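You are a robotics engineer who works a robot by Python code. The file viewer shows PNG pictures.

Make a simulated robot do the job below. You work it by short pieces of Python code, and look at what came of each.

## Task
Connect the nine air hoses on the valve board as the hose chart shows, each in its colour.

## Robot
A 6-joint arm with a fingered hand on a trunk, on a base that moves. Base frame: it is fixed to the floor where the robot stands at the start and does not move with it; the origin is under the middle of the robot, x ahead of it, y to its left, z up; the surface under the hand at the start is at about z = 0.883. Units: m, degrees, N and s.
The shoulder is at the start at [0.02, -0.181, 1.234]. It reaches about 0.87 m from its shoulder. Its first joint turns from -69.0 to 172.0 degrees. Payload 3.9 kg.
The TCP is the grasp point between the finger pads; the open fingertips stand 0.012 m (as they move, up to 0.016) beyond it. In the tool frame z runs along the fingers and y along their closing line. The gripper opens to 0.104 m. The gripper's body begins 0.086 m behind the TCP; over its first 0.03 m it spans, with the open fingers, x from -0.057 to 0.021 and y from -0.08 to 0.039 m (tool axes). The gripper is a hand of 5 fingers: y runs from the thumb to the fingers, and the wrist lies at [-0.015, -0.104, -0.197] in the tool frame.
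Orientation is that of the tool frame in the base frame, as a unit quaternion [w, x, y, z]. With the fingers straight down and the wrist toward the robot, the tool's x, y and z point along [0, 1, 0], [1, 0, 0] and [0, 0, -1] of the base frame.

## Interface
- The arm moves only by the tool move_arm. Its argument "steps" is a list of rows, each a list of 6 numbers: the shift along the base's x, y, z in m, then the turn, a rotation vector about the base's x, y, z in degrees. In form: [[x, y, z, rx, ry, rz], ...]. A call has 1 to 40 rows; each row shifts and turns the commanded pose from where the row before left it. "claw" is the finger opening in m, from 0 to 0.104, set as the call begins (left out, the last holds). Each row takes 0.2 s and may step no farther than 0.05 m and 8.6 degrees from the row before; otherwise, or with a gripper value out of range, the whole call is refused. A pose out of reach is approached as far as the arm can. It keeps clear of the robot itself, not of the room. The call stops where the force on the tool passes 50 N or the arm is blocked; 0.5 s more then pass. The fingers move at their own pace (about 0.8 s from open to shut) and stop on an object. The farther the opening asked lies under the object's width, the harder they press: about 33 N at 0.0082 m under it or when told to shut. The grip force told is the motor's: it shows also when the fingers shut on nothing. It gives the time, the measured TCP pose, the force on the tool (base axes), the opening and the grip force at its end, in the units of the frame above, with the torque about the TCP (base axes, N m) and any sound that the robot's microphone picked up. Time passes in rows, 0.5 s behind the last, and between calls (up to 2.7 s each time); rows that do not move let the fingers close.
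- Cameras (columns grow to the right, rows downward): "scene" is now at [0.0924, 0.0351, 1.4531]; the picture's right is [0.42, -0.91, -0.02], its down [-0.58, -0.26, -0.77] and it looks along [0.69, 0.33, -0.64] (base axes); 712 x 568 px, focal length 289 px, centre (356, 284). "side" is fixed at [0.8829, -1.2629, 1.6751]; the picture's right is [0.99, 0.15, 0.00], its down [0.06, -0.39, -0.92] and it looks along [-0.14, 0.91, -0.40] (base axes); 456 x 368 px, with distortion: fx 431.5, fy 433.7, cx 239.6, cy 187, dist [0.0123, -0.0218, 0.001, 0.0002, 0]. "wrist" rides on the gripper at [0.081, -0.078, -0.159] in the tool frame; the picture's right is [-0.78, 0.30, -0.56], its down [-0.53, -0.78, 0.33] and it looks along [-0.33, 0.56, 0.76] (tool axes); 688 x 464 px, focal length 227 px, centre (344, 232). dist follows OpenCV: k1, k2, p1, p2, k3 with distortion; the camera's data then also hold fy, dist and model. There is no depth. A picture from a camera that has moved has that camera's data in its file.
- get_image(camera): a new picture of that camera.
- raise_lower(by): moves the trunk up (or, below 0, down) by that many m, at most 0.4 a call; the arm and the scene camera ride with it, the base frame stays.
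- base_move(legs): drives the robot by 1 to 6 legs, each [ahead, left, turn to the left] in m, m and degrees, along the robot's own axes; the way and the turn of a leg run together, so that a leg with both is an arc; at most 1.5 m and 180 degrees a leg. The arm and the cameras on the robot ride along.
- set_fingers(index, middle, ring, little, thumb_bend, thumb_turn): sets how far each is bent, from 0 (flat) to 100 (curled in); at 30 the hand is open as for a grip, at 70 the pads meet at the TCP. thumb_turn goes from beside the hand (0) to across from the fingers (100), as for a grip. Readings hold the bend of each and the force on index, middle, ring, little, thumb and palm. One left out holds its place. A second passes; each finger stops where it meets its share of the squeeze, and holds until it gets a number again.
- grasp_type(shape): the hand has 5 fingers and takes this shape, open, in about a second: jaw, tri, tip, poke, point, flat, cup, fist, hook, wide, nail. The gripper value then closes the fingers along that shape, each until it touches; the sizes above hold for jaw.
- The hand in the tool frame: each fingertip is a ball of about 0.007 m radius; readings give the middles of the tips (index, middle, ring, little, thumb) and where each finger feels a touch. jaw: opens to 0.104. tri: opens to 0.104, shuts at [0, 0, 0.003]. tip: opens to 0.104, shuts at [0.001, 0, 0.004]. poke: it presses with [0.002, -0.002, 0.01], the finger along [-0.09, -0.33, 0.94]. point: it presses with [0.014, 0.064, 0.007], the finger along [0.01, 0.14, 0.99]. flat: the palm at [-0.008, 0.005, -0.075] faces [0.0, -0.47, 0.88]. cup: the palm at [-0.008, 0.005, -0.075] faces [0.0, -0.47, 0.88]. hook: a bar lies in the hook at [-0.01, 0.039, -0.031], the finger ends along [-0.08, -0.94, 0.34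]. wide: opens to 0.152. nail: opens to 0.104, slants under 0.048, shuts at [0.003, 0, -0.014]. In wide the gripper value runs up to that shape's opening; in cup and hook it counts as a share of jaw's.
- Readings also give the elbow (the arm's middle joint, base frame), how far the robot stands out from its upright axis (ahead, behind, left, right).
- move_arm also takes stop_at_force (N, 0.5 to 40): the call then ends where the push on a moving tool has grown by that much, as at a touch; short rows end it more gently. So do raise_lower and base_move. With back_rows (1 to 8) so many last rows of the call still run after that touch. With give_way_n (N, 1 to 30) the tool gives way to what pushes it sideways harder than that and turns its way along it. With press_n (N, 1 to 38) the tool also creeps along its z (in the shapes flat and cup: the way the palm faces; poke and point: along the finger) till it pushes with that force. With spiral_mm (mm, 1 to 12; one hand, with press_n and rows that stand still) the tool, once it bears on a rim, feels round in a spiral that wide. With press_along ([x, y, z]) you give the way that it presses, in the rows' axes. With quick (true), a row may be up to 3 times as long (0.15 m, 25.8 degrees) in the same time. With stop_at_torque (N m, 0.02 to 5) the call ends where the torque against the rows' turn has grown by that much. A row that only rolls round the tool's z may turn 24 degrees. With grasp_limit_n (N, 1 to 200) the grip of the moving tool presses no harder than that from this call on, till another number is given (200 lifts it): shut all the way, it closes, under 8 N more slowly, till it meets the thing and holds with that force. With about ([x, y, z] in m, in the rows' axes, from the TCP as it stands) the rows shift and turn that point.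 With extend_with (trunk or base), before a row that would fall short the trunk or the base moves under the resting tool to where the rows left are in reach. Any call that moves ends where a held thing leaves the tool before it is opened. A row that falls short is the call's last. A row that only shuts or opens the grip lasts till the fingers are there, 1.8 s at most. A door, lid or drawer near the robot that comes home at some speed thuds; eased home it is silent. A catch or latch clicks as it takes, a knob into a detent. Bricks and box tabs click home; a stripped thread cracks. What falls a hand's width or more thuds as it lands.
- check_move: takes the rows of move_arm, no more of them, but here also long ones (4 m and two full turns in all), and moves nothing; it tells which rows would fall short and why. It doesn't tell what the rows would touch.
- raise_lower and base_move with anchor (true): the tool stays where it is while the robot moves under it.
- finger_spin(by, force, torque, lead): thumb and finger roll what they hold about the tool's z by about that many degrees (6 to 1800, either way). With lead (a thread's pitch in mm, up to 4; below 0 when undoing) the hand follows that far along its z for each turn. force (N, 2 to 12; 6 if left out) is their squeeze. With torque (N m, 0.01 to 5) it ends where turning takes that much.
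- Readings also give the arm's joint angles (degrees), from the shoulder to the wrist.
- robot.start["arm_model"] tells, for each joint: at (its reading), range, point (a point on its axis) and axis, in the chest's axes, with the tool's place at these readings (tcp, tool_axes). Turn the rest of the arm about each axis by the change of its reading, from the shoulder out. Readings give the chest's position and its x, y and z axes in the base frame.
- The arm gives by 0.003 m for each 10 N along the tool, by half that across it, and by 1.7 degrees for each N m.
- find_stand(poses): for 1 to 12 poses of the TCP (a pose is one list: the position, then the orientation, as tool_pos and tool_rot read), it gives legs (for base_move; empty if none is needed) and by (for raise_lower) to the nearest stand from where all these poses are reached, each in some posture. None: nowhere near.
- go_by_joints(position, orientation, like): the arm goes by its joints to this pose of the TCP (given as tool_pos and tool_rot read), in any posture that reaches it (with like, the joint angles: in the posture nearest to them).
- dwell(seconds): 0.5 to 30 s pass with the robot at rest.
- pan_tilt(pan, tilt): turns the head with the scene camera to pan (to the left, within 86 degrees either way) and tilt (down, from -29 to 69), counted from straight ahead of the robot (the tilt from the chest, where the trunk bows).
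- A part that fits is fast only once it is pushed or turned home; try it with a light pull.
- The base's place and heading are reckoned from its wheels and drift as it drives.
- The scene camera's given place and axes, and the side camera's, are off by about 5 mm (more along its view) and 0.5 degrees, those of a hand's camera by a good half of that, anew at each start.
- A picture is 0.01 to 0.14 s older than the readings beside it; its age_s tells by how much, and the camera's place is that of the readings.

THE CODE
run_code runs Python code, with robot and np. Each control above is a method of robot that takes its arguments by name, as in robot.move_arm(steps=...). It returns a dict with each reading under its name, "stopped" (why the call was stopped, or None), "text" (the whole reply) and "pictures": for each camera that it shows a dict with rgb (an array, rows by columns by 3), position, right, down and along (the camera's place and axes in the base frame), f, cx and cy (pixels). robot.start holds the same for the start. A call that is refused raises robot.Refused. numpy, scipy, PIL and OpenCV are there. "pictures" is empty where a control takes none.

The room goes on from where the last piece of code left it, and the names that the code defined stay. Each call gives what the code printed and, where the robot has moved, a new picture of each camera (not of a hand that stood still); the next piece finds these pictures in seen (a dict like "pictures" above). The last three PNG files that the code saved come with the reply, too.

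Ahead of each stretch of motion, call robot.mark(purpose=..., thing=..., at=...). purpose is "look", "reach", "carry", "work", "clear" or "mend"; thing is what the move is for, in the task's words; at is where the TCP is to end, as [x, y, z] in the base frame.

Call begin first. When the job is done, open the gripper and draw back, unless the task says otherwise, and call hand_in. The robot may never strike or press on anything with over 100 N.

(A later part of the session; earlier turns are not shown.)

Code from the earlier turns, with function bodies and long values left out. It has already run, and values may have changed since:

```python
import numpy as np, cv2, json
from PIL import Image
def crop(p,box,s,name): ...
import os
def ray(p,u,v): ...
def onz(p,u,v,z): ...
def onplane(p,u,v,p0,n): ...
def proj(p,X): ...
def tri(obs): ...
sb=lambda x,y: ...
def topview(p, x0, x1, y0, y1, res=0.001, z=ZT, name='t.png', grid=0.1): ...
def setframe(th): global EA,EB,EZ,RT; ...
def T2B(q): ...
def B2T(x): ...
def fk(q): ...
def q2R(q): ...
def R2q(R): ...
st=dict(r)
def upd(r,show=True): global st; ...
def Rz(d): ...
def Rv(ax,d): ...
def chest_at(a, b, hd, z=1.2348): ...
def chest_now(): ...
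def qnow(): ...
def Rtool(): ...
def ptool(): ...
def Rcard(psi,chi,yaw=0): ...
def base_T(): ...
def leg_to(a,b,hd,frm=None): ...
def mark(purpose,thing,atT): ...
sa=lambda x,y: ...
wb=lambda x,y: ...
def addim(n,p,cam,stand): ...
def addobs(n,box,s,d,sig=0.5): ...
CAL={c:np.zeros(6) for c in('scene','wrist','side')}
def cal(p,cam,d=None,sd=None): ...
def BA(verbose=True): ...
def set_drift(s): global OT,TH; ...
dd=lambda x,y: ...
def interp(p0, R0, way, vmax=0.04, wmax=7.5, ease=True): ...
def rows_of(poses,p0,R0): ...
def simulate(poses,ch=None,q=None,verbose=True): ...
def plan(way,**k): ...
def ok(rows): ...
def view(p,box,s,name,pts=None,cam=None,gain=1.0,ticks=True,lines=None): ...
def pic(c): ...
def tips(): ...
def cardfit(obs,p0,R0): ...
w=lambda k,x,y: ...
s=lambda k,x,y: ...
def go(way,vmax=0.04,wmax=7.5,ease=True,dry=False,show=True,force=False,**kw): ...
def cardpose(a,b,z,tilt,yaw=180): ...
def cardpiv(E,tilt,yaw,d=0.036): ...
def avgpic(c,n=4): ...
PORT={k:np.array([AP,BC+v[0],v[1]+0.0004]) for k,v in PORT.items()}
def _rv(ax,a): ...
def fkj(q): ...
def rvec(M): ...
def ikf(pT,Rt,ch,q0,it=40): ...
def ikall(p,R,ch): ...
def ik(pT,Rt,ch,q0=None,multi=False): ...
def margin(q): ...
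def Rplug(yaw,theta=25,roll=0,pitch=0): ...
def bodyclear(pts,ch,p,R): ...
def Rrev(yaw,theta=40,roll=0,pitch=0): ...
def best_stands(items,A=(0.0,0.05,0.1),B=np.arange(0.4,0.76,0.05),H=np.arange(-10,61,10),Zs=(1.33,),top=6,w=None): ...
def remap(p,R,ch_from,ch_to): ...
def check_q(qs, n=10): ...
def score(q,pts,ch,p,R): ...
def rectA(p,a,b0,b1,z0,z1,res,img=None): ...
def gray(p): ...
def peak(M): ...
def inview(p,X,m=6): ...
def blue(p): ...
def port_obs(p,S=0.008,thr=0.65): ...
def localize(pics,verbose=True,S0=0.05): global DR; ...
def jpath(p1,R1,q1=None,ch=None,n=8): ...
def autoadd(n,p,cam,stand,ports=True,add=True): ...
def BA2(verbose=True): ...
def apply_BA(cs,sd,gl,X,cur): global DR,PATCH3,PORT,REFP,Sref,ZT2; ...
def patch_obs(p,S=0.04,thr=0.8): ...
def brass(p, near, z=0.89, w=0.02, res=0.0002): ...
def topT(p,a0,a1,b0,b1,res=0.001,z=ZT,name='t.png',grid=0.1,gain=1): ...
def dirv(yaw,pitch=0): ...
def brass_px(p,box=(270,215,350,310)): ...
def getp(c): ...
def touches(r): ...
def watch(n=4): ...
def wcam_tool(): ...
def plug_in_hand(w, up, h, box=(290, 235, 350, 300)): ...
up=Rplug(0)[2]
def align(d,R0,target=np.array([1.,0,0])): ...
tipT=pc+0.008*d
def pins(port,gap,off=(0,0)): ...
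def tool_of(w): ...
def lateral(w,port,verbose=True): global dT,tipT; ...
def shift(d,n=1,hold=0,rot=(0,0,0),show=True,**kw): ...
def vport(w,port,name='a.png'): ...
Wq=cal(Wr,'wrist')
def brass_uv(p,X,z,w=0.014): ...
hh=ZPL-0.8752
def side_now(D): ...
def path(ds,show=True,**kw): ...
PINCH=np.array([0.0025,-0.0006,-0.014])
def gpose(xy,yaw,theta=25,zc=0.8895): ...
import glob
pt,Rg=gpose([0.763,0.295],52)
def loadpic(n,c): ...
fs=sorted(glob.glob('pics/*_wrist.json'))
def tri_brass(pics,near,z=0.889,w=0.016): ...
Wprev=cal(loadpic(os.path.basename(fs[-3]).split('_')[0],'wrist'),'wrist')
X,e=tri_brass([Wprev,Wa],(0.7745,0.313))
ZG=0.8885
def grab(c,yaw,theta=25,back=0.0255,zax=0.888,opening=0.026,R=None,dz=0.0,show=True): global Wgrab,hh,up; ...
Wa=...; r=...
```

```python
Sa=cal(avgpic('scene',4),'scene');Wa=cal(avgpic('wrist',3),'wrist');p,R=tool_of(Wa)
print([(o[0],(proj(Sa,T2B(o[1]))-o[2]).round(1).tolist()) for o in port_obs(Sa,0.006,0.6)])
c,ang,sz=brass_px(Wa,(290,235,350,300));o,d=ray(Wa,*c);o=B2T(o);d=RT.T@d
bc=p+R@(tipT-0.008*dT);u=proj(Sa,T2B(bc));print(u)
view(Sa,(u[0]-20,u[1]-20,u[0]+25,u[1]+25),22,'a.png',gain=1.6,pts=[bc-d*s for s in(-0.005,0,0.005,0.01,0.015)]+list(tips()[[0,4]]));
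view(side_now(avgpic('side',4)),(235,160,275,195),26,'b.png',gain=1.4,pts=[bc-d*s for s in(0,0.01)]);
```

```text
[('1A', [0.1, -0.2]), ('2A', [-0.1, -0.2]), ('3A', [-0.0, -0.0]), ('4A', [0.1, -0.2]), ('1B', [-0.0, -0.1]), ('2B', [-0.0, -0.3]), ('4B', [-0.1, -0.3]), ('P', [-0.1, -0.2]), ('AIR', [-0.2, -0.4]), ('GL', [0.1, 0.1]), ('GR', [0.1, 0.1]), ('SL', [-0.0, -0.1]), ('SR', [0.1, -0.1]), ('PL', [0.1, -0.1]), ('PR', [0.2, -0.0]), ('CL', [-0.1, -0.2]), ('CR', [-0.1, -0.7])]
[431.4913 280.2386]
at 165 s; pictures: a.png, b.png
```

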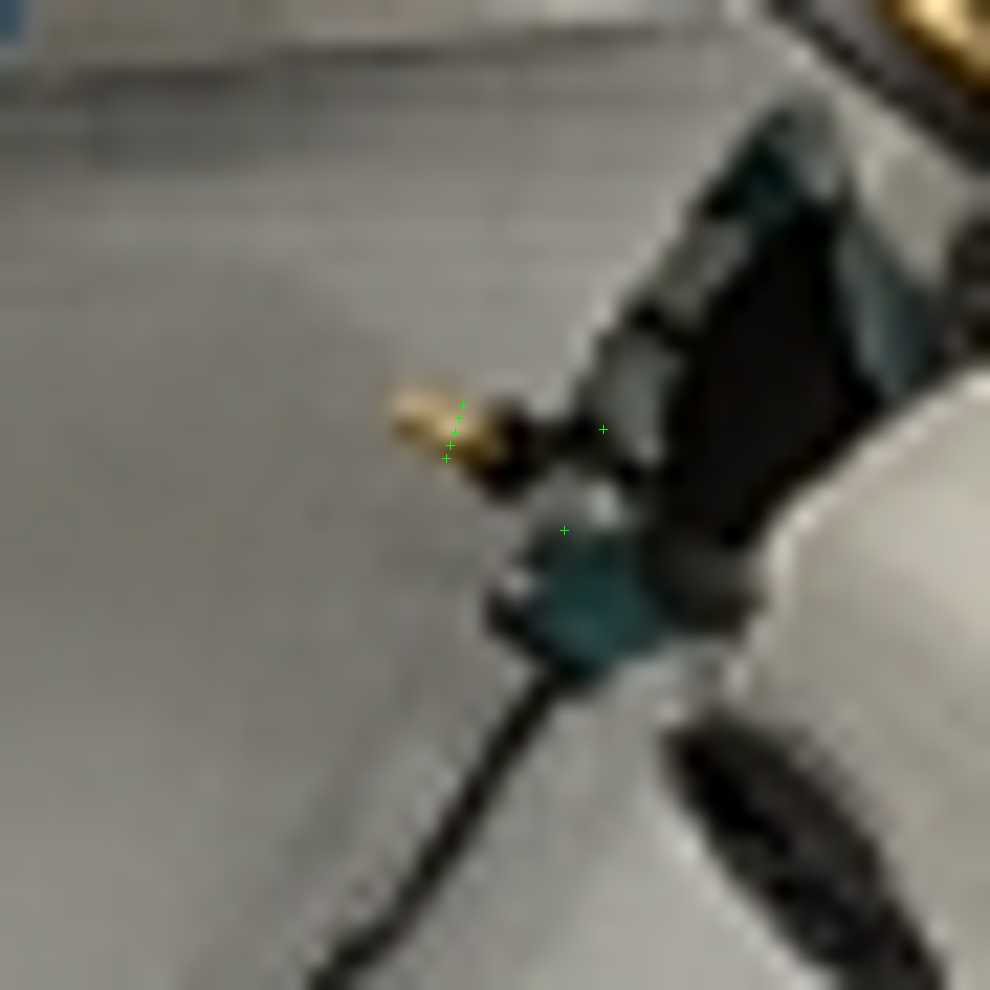

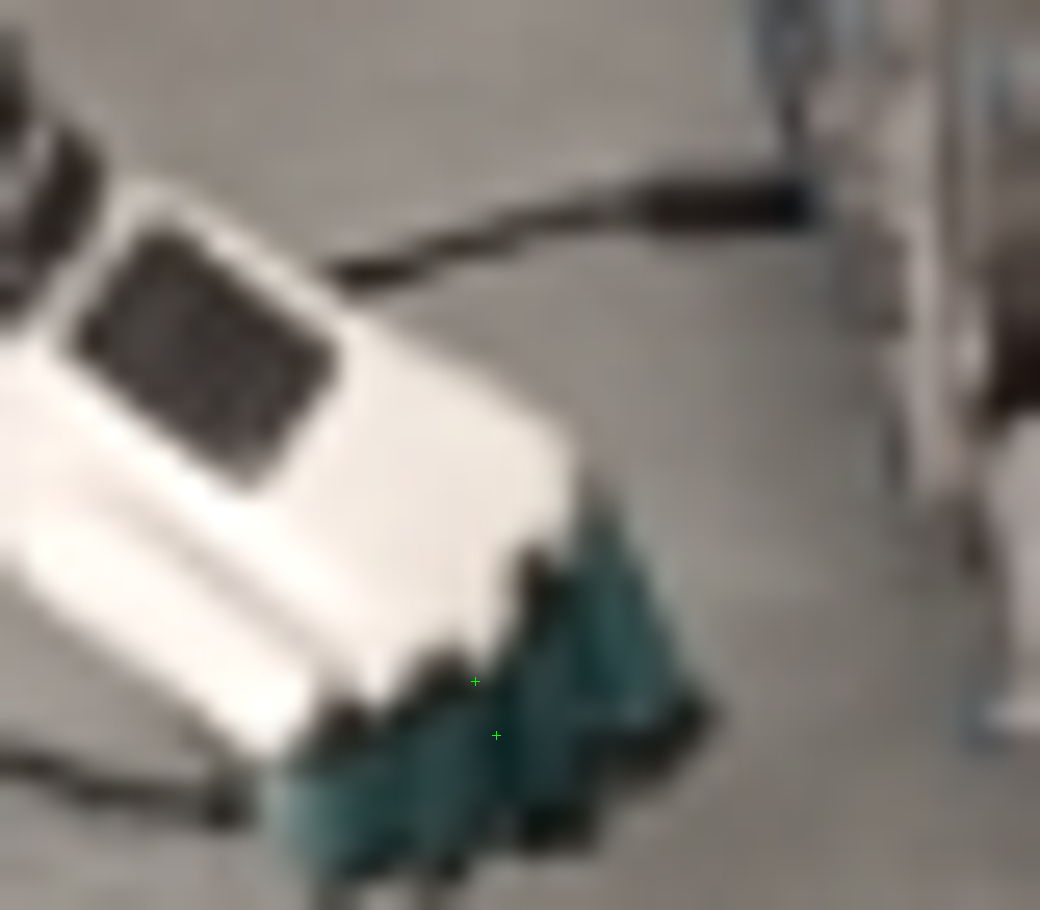

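```python
import inspect, time
names=['upd','go','path','shift','Rplug','Rrev','align','gpose','grab','plug_in_hand','lateral','pins','vport','tool_of','WT','getp','avgpic','cal','pic','side_now','localize','brass','brass_px','tri_brass','topT','view','proj','ray','tri','onz','ikf','ikall','best_stands','score','check_q','watch','jpath','leg_to','mark','base_T','chest_at','port_obs']
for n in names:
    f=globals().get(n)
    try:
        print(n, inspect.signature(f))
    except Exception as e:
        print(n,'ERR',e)
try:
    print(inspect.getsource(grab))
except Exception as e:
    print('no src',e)
print(ptool(), qnow(), base_T())
```

```text
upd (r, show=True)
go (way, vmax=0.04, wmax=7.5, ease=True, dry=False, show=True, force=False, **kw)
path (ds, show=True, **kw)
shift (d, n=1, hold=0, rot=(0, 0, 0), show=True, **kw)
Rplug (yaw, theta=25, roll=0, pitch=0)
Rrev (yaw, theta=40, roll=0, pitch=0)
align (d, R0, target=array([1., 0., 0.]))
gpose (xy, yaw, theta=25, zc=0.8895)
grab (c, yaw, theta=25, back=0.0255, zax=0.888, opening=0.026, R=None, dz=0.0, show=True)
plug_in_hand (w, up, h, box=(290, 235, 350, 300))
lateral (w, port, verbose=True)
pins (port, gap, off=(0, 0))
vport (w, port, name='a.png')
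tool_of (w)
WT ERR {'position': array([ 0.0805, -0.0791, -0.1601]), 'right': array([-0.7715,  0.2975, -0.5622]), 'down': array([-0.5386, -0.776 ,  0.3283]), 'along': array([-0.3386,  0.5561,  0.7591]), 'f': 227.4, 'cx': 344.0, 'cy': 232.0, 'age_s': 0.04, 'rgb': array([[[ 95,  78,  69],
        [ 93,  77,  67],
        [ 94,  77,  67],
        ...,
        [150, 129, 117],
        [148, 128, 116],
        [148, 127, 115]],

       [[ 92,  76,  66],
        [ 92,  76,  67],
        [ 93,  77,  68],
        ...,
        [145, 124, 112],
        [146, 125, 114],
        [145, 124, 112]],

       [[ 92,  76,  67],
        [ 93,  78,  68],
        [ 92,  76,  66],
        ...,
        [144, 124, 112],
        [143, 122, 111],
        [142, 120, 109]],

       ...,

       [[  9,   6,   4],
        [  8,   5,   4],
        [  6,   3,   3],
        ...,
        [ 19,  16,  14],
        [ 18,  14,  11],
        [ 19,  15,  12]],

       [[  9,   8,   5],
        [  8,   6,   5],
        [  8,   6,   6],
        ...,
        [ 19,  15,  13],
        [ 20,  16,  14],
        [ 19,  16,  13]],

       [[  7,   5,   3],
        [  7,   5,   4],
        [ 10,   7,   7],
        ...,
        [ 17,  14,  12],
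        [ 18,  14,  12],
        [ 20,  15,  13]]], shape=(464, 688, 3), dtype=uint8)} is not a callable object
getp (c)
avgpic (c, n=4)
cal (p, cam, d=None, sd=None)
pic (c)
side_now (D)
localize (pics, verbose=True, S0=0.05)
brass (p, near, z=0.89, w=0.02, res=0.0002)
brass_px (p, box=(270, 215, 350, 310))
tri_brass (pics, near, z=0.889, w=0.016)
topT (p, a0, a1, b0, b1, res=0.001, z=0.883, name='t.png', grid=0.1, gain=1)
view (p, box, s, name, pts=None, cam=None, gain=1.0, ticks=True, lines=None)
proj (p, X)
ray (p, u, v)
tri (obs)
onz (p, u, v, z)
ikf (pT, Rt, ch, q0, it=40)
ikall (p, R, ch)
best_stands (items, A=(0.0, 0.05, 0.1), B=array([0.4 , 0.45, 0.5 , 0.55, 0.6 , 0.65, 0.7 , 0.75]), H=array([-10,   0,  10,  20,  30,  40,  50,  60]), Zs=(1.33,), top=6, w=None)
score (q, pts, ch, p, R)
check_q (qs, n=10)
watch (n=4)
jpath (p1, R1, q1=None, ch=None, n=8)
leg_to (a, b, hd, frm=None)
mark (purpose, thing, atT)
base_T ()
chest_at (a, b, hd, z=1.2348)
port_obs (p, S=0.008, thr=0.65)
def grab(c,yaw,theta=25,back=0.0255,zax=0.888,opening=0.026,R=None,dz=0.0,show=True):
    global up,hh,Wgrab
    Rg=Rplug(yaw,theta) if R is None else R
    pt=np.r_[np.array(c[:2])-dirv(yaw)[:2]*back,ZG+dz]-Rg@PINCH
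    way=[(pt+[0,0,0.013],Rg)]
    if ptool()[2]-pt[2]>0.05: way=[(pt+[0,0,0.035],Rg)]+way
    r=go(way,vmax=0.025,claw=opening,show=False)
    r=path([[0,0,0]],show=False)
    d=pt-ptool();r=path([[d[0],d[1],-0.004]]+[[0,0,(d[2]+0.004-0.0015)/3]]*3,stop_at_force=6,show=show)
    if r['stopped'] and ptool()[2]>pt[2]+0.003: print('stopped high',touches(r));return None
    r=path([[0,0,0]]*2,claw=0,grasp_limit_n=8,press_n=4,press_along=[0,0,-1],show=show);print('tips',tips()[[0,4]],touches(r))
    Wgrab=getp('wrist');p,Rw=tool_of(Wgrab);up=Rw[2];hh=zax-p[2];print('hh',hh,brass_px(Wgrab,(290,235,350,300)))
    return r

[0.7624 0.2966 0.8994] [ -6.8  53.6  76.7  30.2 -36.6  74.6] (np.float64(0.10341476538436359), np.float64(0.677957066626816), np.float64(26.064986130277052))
at 165 s; pictures: none, as the robot has not moved
```

```python
from PIL import Image
S=getp('scene');W=getp('wrist');D=getp('side')
Image.fromarray(S['rgb']).resize((1424,1136),Image.LANCZOS).save('s.png')
Image.fromarray(W['rgb']).resize((1376,928),Image.LANCZOS).save('w.png')
Image.fromarray(D['rgb']).resize((1368,1104),Image.LANCZOS).save('d.png')
```

```text
at 165 s; pictures: s.png, w.png, d.png
```

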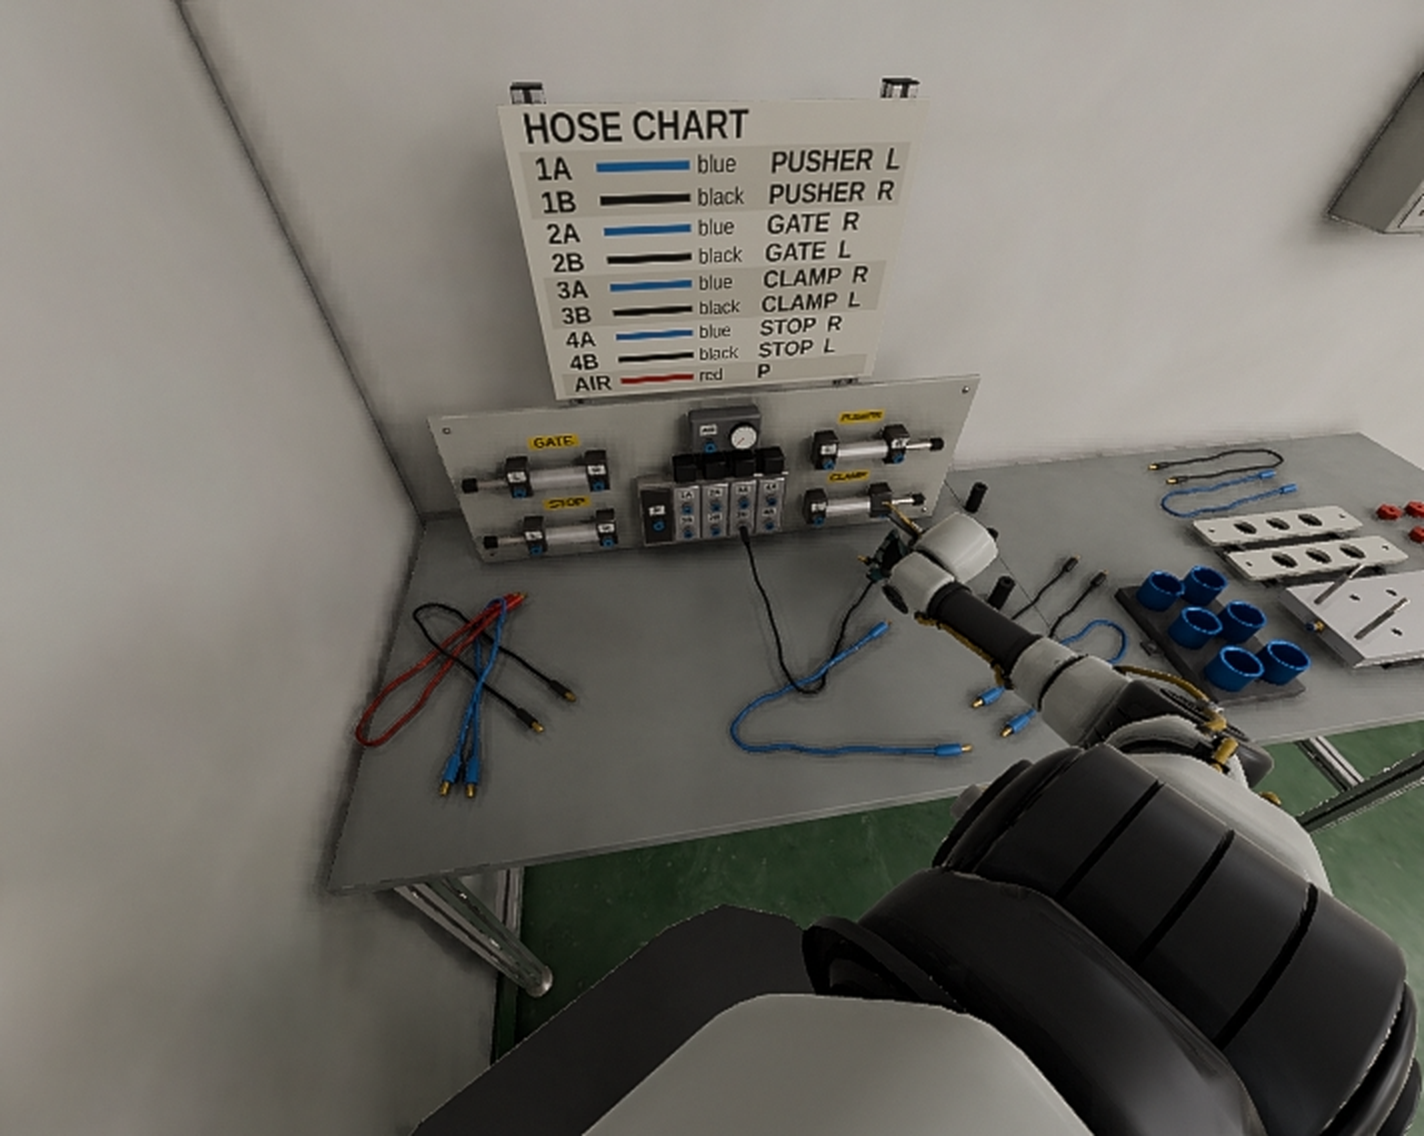

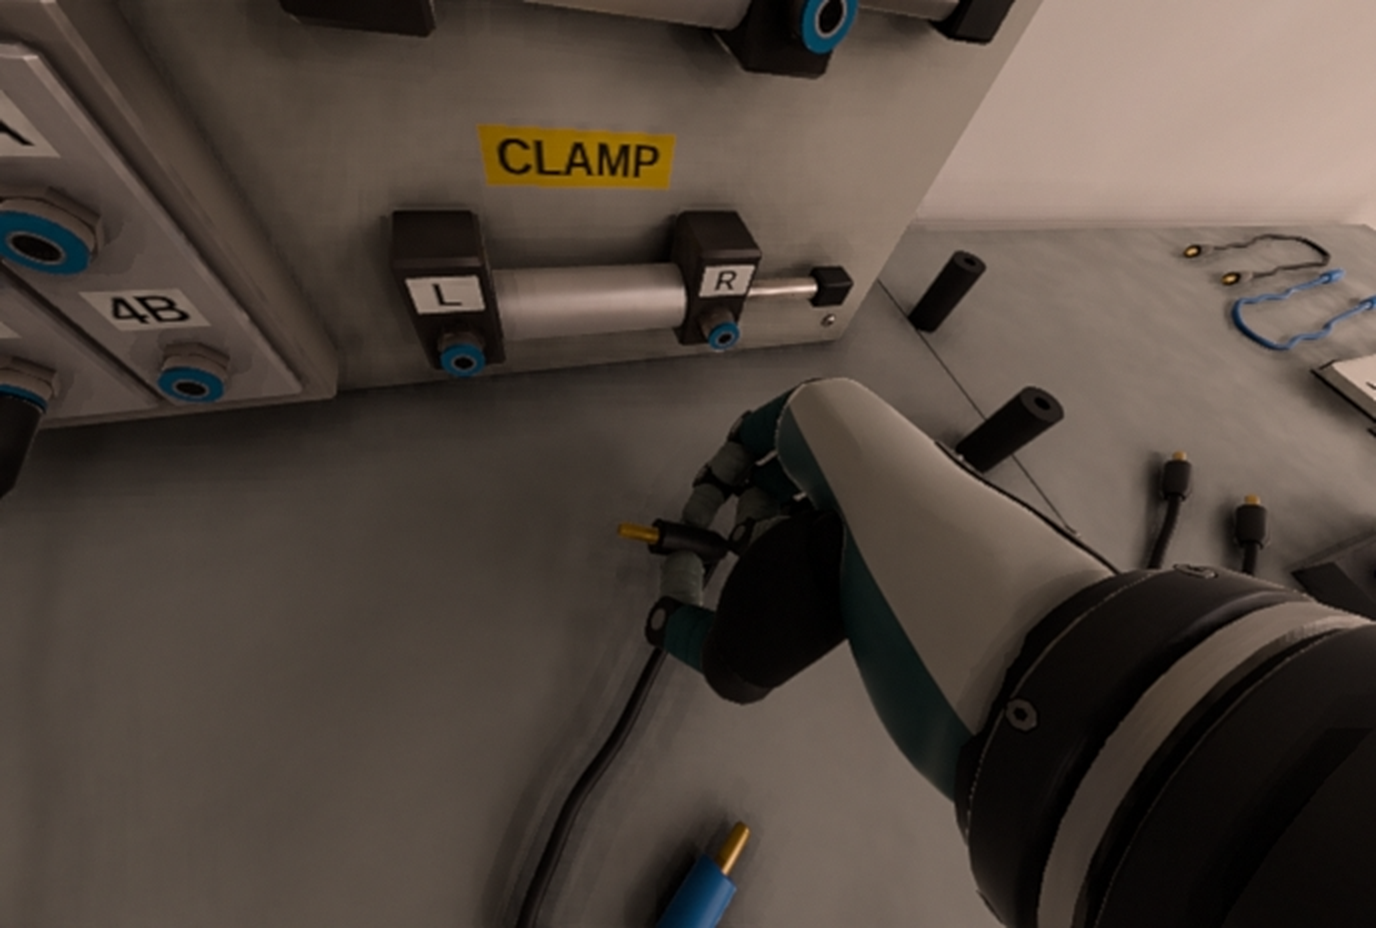

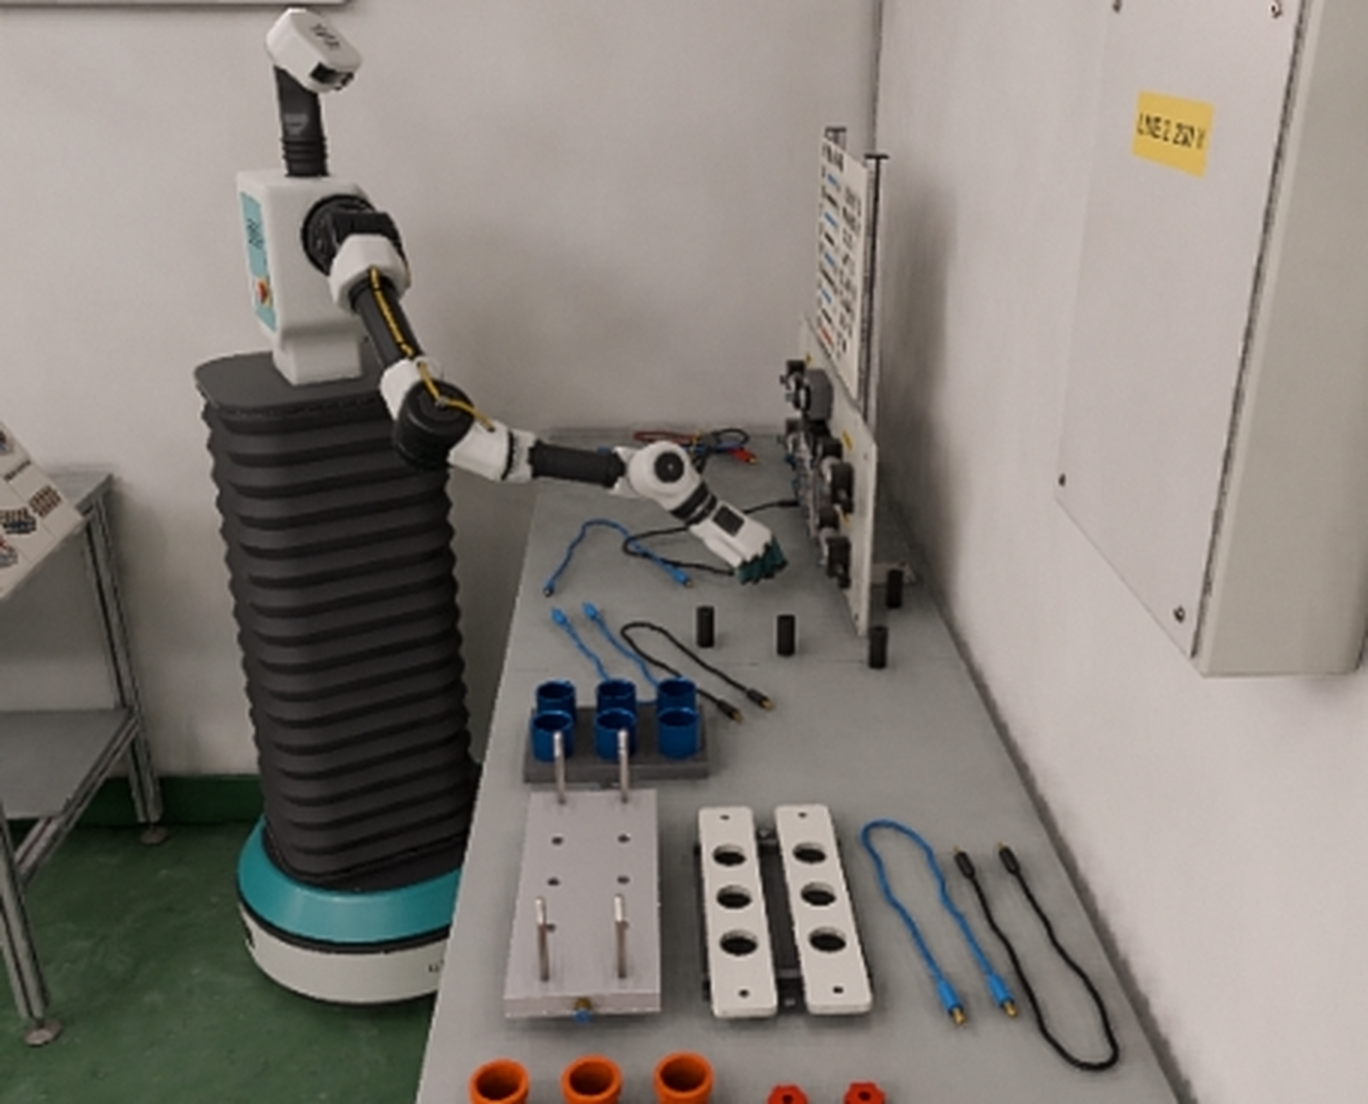

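```python
Wa=cal(avgpic('wrist',8),'wrist');Sa=cal(avgpic('scene',8),'scene')
view(Wa,(290,235,390,315),10,'a.png',gain=2.5)
view(Sa,(415,255,465,305),16,'b.png',gain=1.5)
print(ZG,PINCH,up,hh)
```

```text
0.8885 [ 0.0025 -0.0006 -0.014 ] [ 0.4254 -0.0041 -0.905 ] 0.011715477055475043
at 165 s; pictures: a.png, b.png
```

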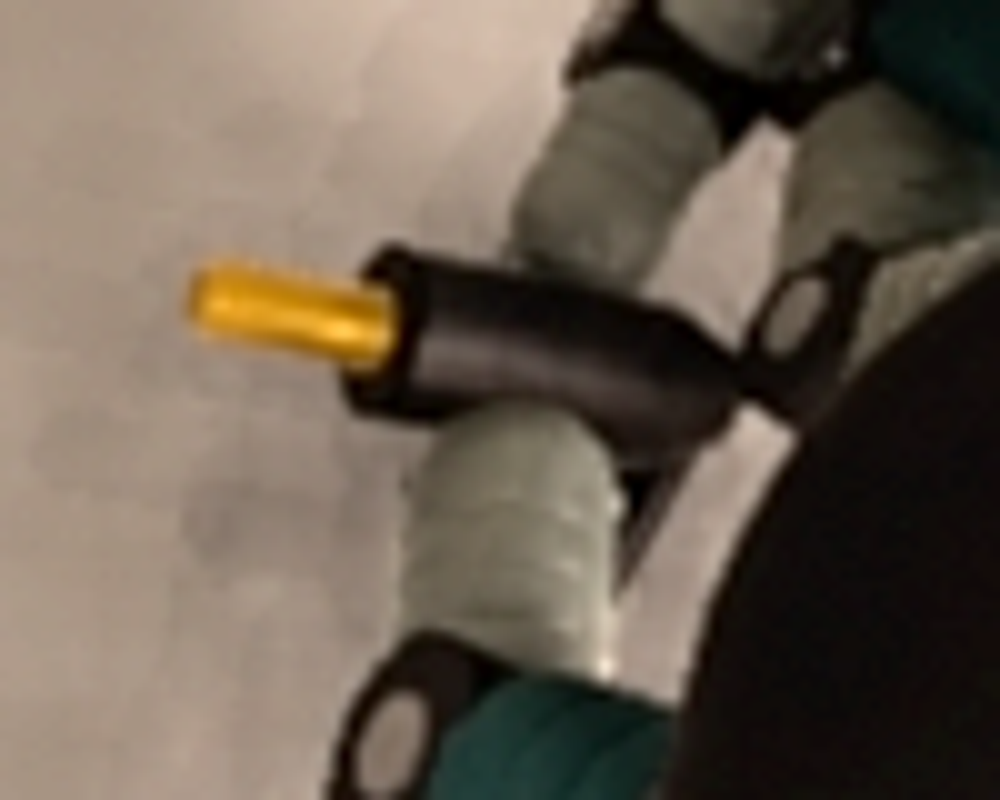

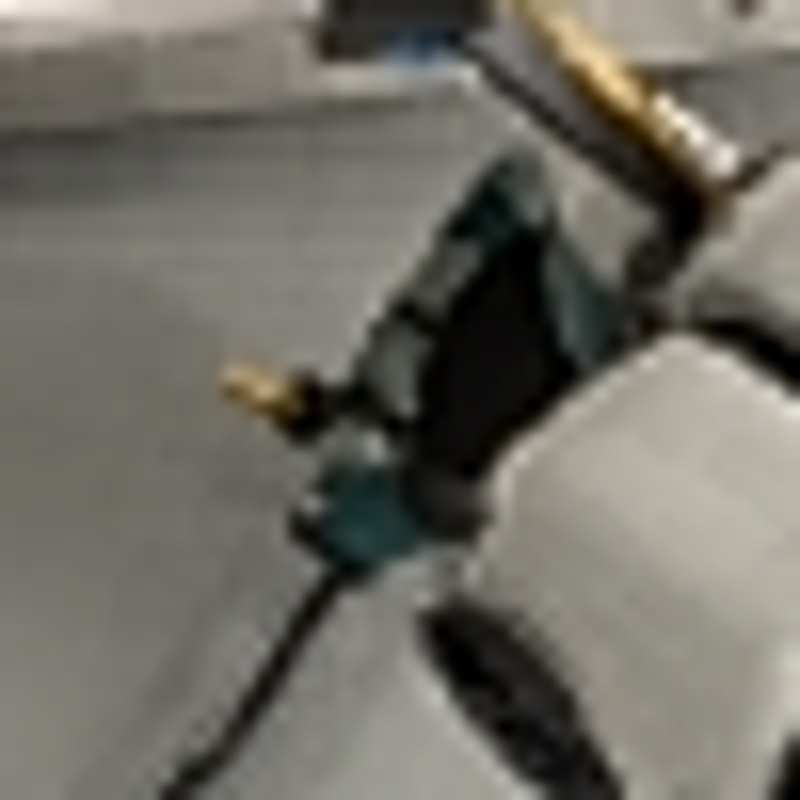

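```python
pp={k:v for k,v in globals().items() if isinstance(v,dict) and 'rgb' in v and v['rgb'].shape[:2]==(464,688)}
for k,v in pp.items():
    try:
        p,R=tool_of(v);print(k,p.round(3),brass_px(v,(290,235,350,300)))
    except Exception as e: print(k,e)
print(plug_in_hand(Wa,up,hh), dT, tipT)
print(st['fingertips'])
```

```text
W [0.764 0.295 0.901] (array([319.9, 266.6]), np.float64(11.6), array([ 7.8, 20.7]))
W3 [0.679 0.334 1.562] (array([292.1, 260. ]), np.float64(37.3), array([1.9, 5.2]))
W5 [0.764 0.421 1.174] (array([305. , 271.1]), np.float64(163.0), array([0.6, 2.1]))
W5r [0.765 0.421 1.174] (array([305. , 271.1]), np.float64(163.0), array([0.6, 2.1]))
W6 [0.692 0.434 1.214] (array([299.5, 242. ]), np.float64(50.3), array([0.5, 2. ]))
W7 [-0.474  0.128  1.242] (array([297.3, 253.9]), np.float64(32.0), array([0.8, 1.8]))
W8 [-0.554  0.519  1.234] (array([297.5, 295.3]), np.float64(11.4), array([1.1, 2.5]))
W9 [-0.492  0.593  1.074] (array([346. , 236.6]), np.float64(150.7), array([0.9, 3.8]))
W10 [0.469 0.083 1.181] None
Wc [0.466 0.083 1.182] None
W11 [0.543 0.704 1.181] None
Wg [0.676 0.587 0.943] (array([304.3, 284.6]), np.float64(18.5), array([ 6.6, 13.9]))
Wg_raw [0.446 0.605 0.945] (array([310.3, 285.4]), np.float64(19.2), array([ 6.4, 13.8]))
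W13 [0.446 0.602 0.894] (array([311.3, 264. ]), np.float64(16.8), array([ 8.2, 16.6]))
W14 [0.447 0.603 0.894] (array([310.3, 271.7]), np.float64(11.3), array([ 8. , 17.9]))
W15 [0.569 0.467 1.22 ] (array([310.2, 261.9]), np.float64(32.8), array([ 6.1, 17.4]))
W16 [0.569 0.467 1.22 ] (array([310.4, 267.7]), np.float64(20.0), array([ 6.2, 18.9]))
W17 [0.569 0.467 1.22 ] None
Wa [0.764 0.295 0.901] (array([320. , 266.6]), np.float64(11.8), array([ 7.9, 20.8]))
Wb [0.828 0.486 0.926] (array([328.7, 267.6]), np.float64(21.2), array([ 5.8, 13.1]))
WT [-0.02   0.005  0.   ] (array([347.3, 290.8]), np.float64(71.2), array([5.3, 9.8]))
Wr [0.82  0.487 0.928] (array([323.1, 264.3]), np.float64(21.4), array([ 6.2, 19.2]))
Wq [0.819 0.488 0.93 ] (array([323.1, 264.3]), np.float64(21.4), array([ 6.2, 19.2]))
Wprev [0.719 0.328 0.89 ] None
Wgrab [0.762 0.297 0.876] (array([318.7, 268.3]), np.float64(3.4), array([ 9.3, 19.4]))
(array([ 0.0194, -0.0059, -0.0038]), array([ 0.8926, -0.1629,  0.4203]), array([ 7.9, 20.8])) [ 0.8937 -0.1555  0.4208] [ 0.0267 -0.0072 -0.0004]
[[0.0026, 0.0111, -0.0125], [-0.0094, -0.0034, -0.0543], [-0.0253, -0.0066, -0.0616], [-0.036, -0.006, -0.0687], [0.0032, -0.0144, -0.0153]]
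at 165 s; pictures: none, as the robot has not moved
```

```python
ims=[view(v,(295,240,375,305),8,None,gain=2.5) for v in (Wq,Wgrab,Wa)]
Image.fromarray(np.hstack(ims)).save('a.png')
```

```text
at 165 s; pictures: a.png
```

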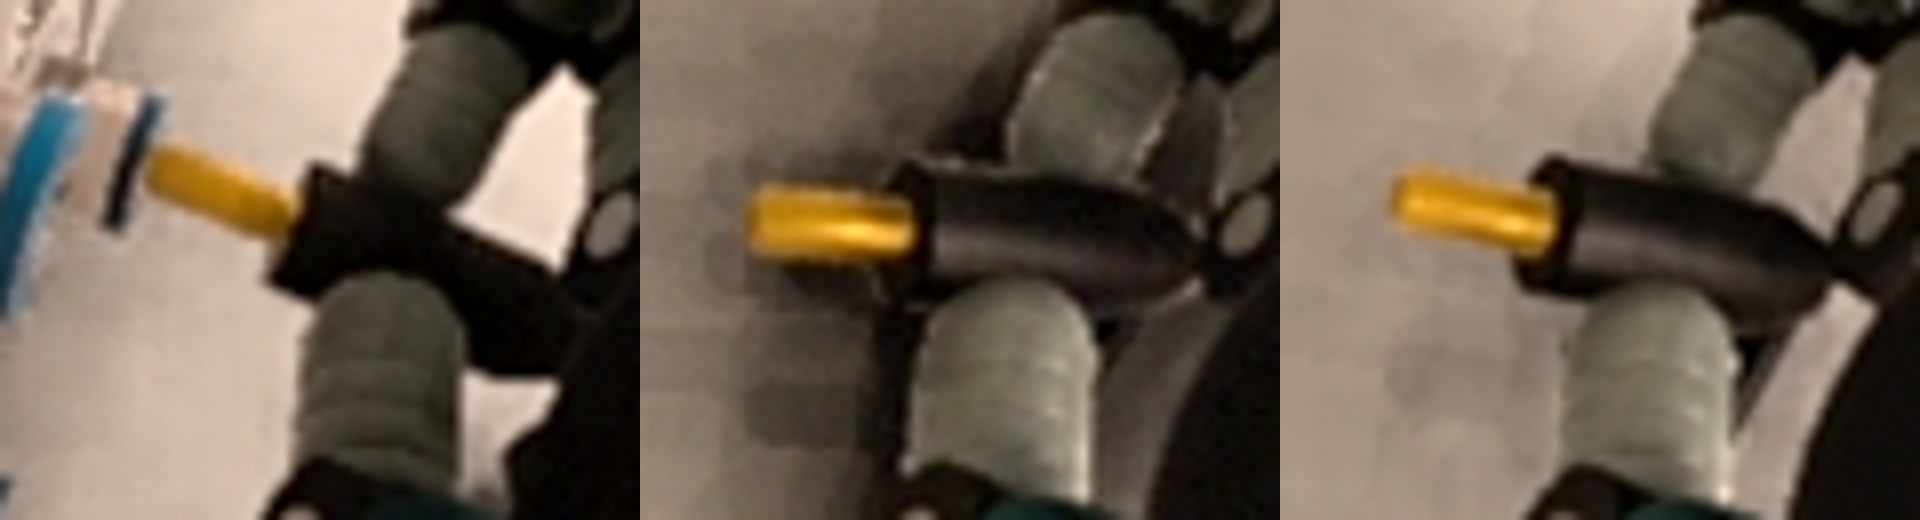

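```python
Rins=Rplug(0,roll=8)
pt=pins('CL',0.045)
print(pt, go([(pt,Rins)],dry=True), go([(pins('CL',-0.016),Rins)],dry=True))
mark('carry','black hose plug to CLAMP L',pins('CL',0.002))
r=go([(pt,Rins)],vmax=0.02)
r=path([[0,0,0]],show=False)
Wa=cal(avgpic('wrist',6),'wrist');Sa=cal(avgpic('scene',10),'scene');Da=avgpic('side',10)
print(lateral(Wa,'CL'),st['fingertips'])
view(Wa,(270,215,380,315),9,'a.png',gain=2.5)
p,R=tool_of(Wa);X=p+R@tipT
u=proj(Sa,T2B(X));view(Sa,(u[0]-25,u[1]-25,u[0]+25,u[1]+25),16,'b.png',gain=1.5,pts=[X,PORT['CL']])
Dn=side_now(Da);u=proj(Dn,T2B(X));view(Dn,(u[0]-25,u[1]-25,u[0]+25,u[1]+25),16,'c.png',gain=1.5,pts=[X,PORT['CL']])
```

```text
rows 9 err 0.0 qmin [ -5.  32.  73.  -6. -83.  77.] qmax [ 18.  52.  80.  27. -39. 118.] qend [ 18.  32.  73.  -6. -83. 118.] step 9.0 elbow minz 1.083 wrist max a,b 0.677 0.439
rows 9 err 0.0 qmin [ -4.  28.  49. -12. -72.  76.] qmax [ 35.  51.  75.  28. -39. 114.] qend [ 35.  28.  49. -12. -72. 114.] step 7.0 elbow minz 1.097 wrist max a,b 0.738 0.439
[0.7739 0.36   0.9268] True True
rows 9 err 0.0 qmin [ -5.  32.  73.  -6. -83.  77.] qmax [ 18.  52.  80.  27. -39. 118.] qend [ 18.  32.  73.  -6. -83. 118.] step 9.0 elbow minz 1.083 wrist max a,b 0.677 0.439
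t 167.3 stop None T [0.7744 0.3627 0.9269] F [ 0.2215 -0.3619 -0.6   ] M [-0.0171  0.0144 -0.01  ] gap 0.0086 gf 3.2 ff [3.6, 0.0, 0.0, 0.0, 3.3, 0.0] q [17.6, 31.7, 0.0, 74.5, -5.4, -83.9, 118.6]
{'touch': [[0.0021, 0.0058, -0.0144], None, None, None, [0.0041, -0.0077, -0.0135]], "joints allow a turn about the tool's z of": [80.0, -100.0]}
tip-port mm [-43.   -0.    0.8] yaw,pitch [12.9  1.7] tipT [ 0.0266 -0.0073 -0.0004] [ 7.3 20.3]
[-0.043  -0.      0.0008] [[0.0043, 0.011, -0.0129], [-0.0089, -0.0036, -0.053], [-0.0253, -0.0066, -0.0616], [-0.0371, -0.0061, -0.067], [0.0032, -0.0144, -0.0153]]
at 168 s; pictures: scene, wrist, side, a.png, b.png, c.png
```

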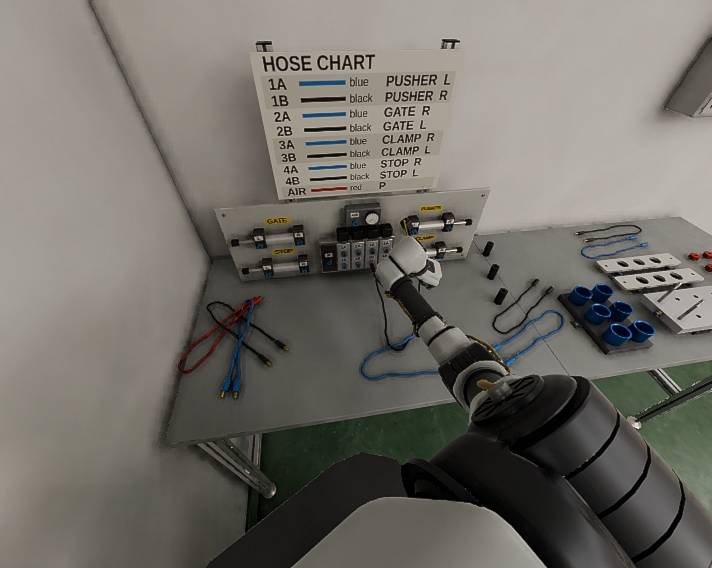

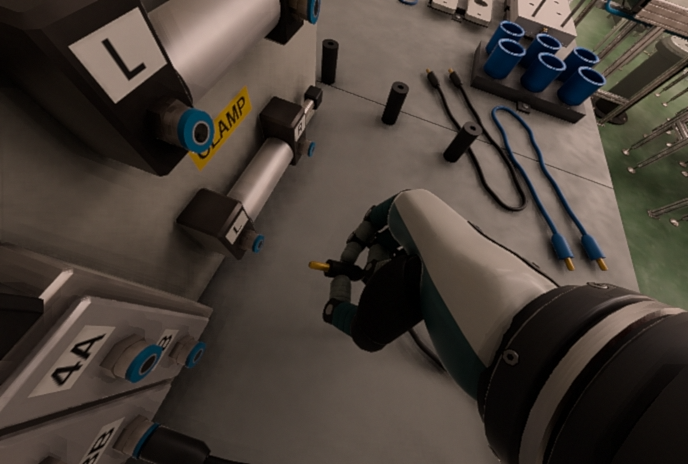

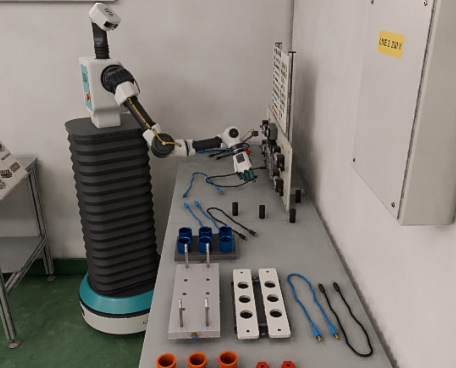

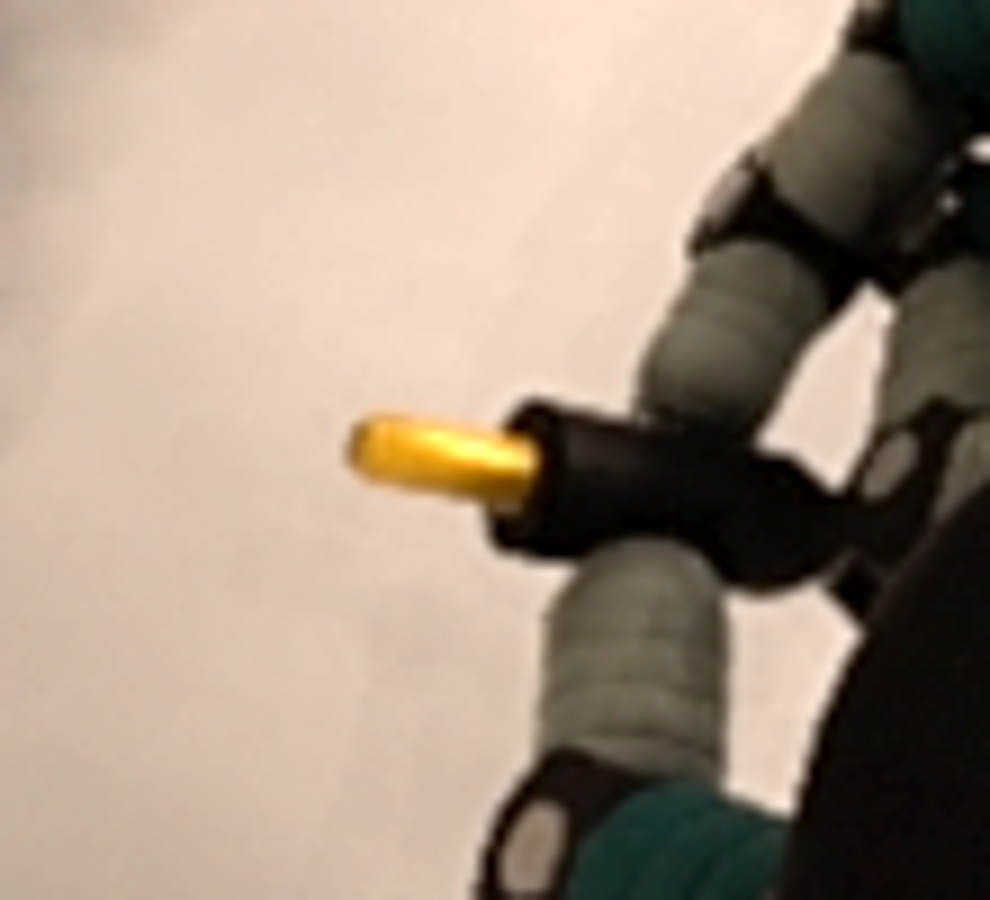

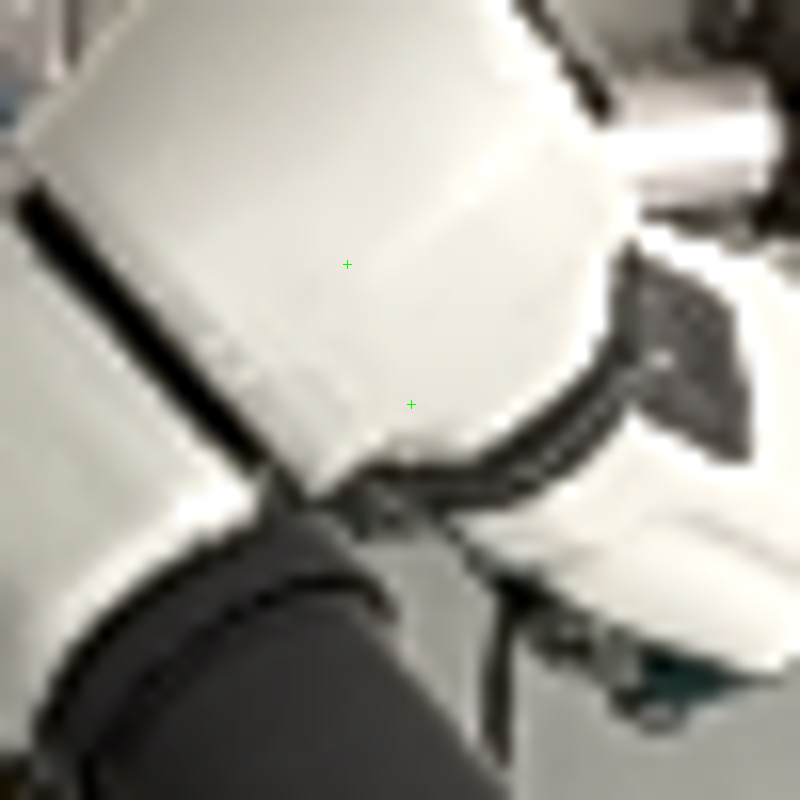

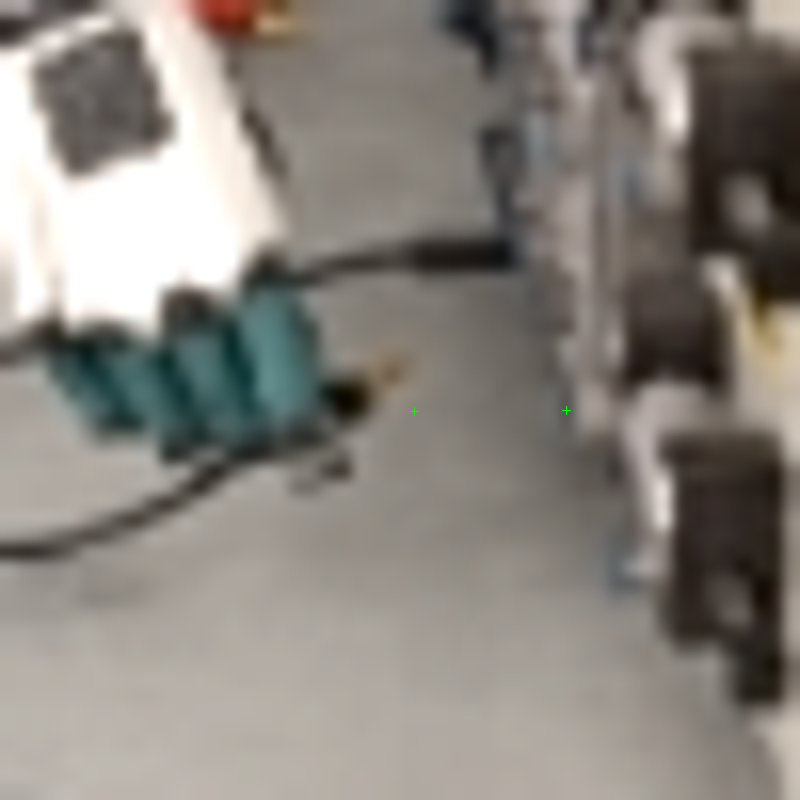

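```python
print(CAL)
Da=avgpic('side',24);Dn=side_now(Da)
def side_brass(Dn,X,w=7):
    u=proj(Dn,T2B(X));u0=np.round(u).astype(int)-w
    a=Dn['rgb'][u0[1]:u0[1]+2*w,u0[0]:u0[0]+2*w].astype(float)
    m=(a[...,0]-a[...,2])/(a[...,0]+a[...,2]);m=m-np.median(m);m=np.clip(m-0.3*m.max(),0,None)
    yy,xx=np.mgrid[:2*w,:2*w];return u0+0.5+np.array([(m*xx).sum(),(m*yy).sum()])/m.sum(),m.max()
c=brass_px(Wa,(290,235,350,300))[0];p,R=tool_of(Wa)
us,q=side_brass(Dn,p+R@tipT+[-0.008,0,0.008]);print(us,q)
X,e=tri([(Wa,*c),(Dn,*us)]);X=B2T(X);print(X,e,'tool',R.T@(X-p))
pc=p+R@np.array([0.003,-0.001,-0.014]);v=X-pc;print(np.linalg.norm(v),np.degrees([np.arctan2(v[1],v[0]),np.arcsin(v[2]/np.linalg.norm(v))]))
u=proj(Dn,T2B(X));view(Dn,(u[0]-20,u[1]-30,u[0]+30,u[1]+20),18,'c.png',gain=1.2,pts=[X,pc,PORT['CL'],PORT['CR'],PORT['3B'],PORT['4B'],PORT['4A'],PORT['PR']])
```

```text
{'scene': array([ 0.0005, -0.0006, -0.0124, -0.0117,  0.0102, -0.0019]), 'wrist': array([ 0.0009, -0.0003, -0.0012, -0.0004,  0.0033, -0.0022]), 'side': array([-0.0002, -0.0006, -0.0014,  0.0003, -0.0009, -0.0006])}
[255.8519 176.9102] 0.38037735849056603
[0.7868 0.3654 0.9446] [0.0051, 0.0051] tool [ 0.0166 -0.0079 -0.0101]
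0.015775476486464 [25.0246 11.5507]
at 168 s; pictures: c.png
```

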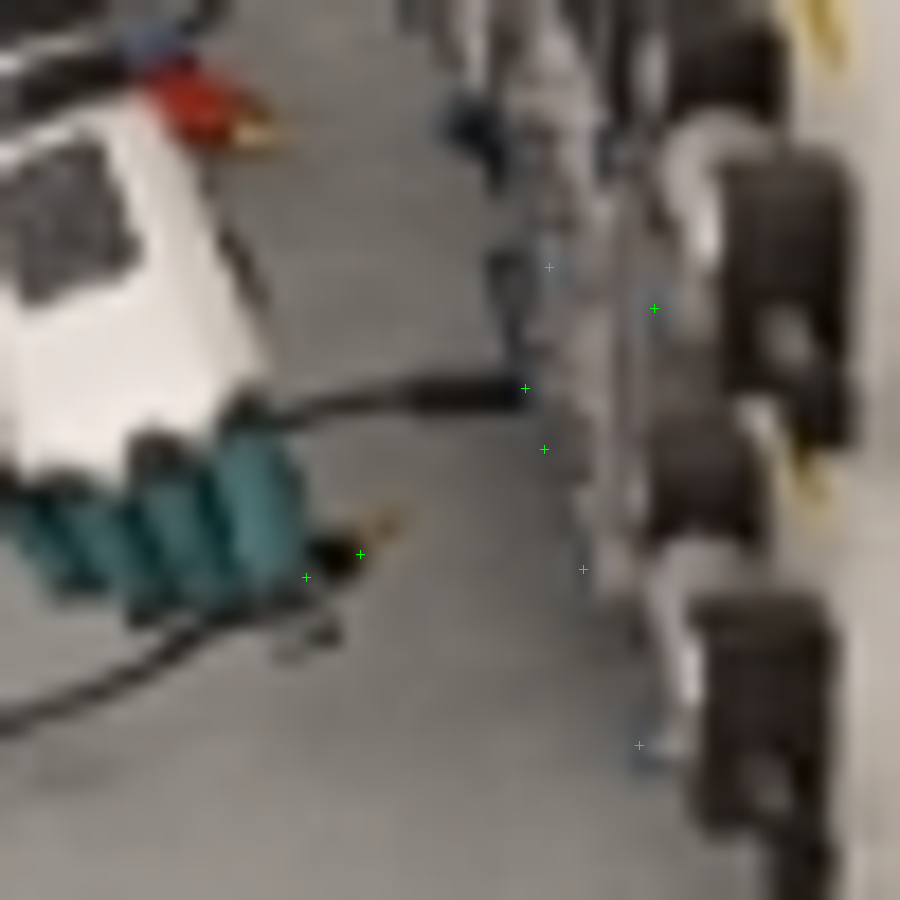

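```python
def side_brass(Dn,X,w=6):
    u=proj(Dn,T2B(X));u0=np.round(u).astype(int)-w
    a=Dn['rgb'][u0[1]:u0[1]+2*w,u0[0]:u0[0]+2*w].astype(float)
    m=(a[...,0]-a[...,2]);m=m-np.median(m);q=m.max();m=np.clip(m-0.35*q,0,None)
    yy,xx=np.mgrid[:2*w,:2*w];return u0+0.5+np.array([(m*xx).sum(),(m*yy).sum()])/m.sum(),q
SOFF=np.array([0.2,0.6])
us,q=side_brass(Dn,p+R@tipT+[-0.008,0,0.008]);print(us,q)
X,e=tri([(Wa,*c),(Dn,*(us-SOFF))]);X=B2T(X);print(X,e,'tool',R.T@(X-p))
v=X-pc;print(np.linalg.norm(v),np.degrees([np.arctan2(v[1],v[0]),np.arcsin(v[2]/np.linalg.norm(v))]))
C=B2T(Wa['position']);print('cam',C)
u=proj(Dn,T2B(C));view(Dn,(u[0]-40,u[1]-25,u[0]+30,u[1]+35),14,'c.png',gain=1.2,pts=[C])
u=proj(Sa,T2B(C));view(Sa,(u[0]-35,u[1]-25,u[0]+35,u[1]+45),14,'b.png',gain=1.2,pts=[C])
```

```text
[258.1814 175.3321] 17.0
[0.7913 0.3676 0.9538] [0.0, 0.0] tool [ 0.0244 -0.0113 -0.0161]
0.023863785645114606 [24.9968 30.9853]
cam [0.7811 0.4134 1.1159]
at 168 s; pictures: c.png, b.png
```

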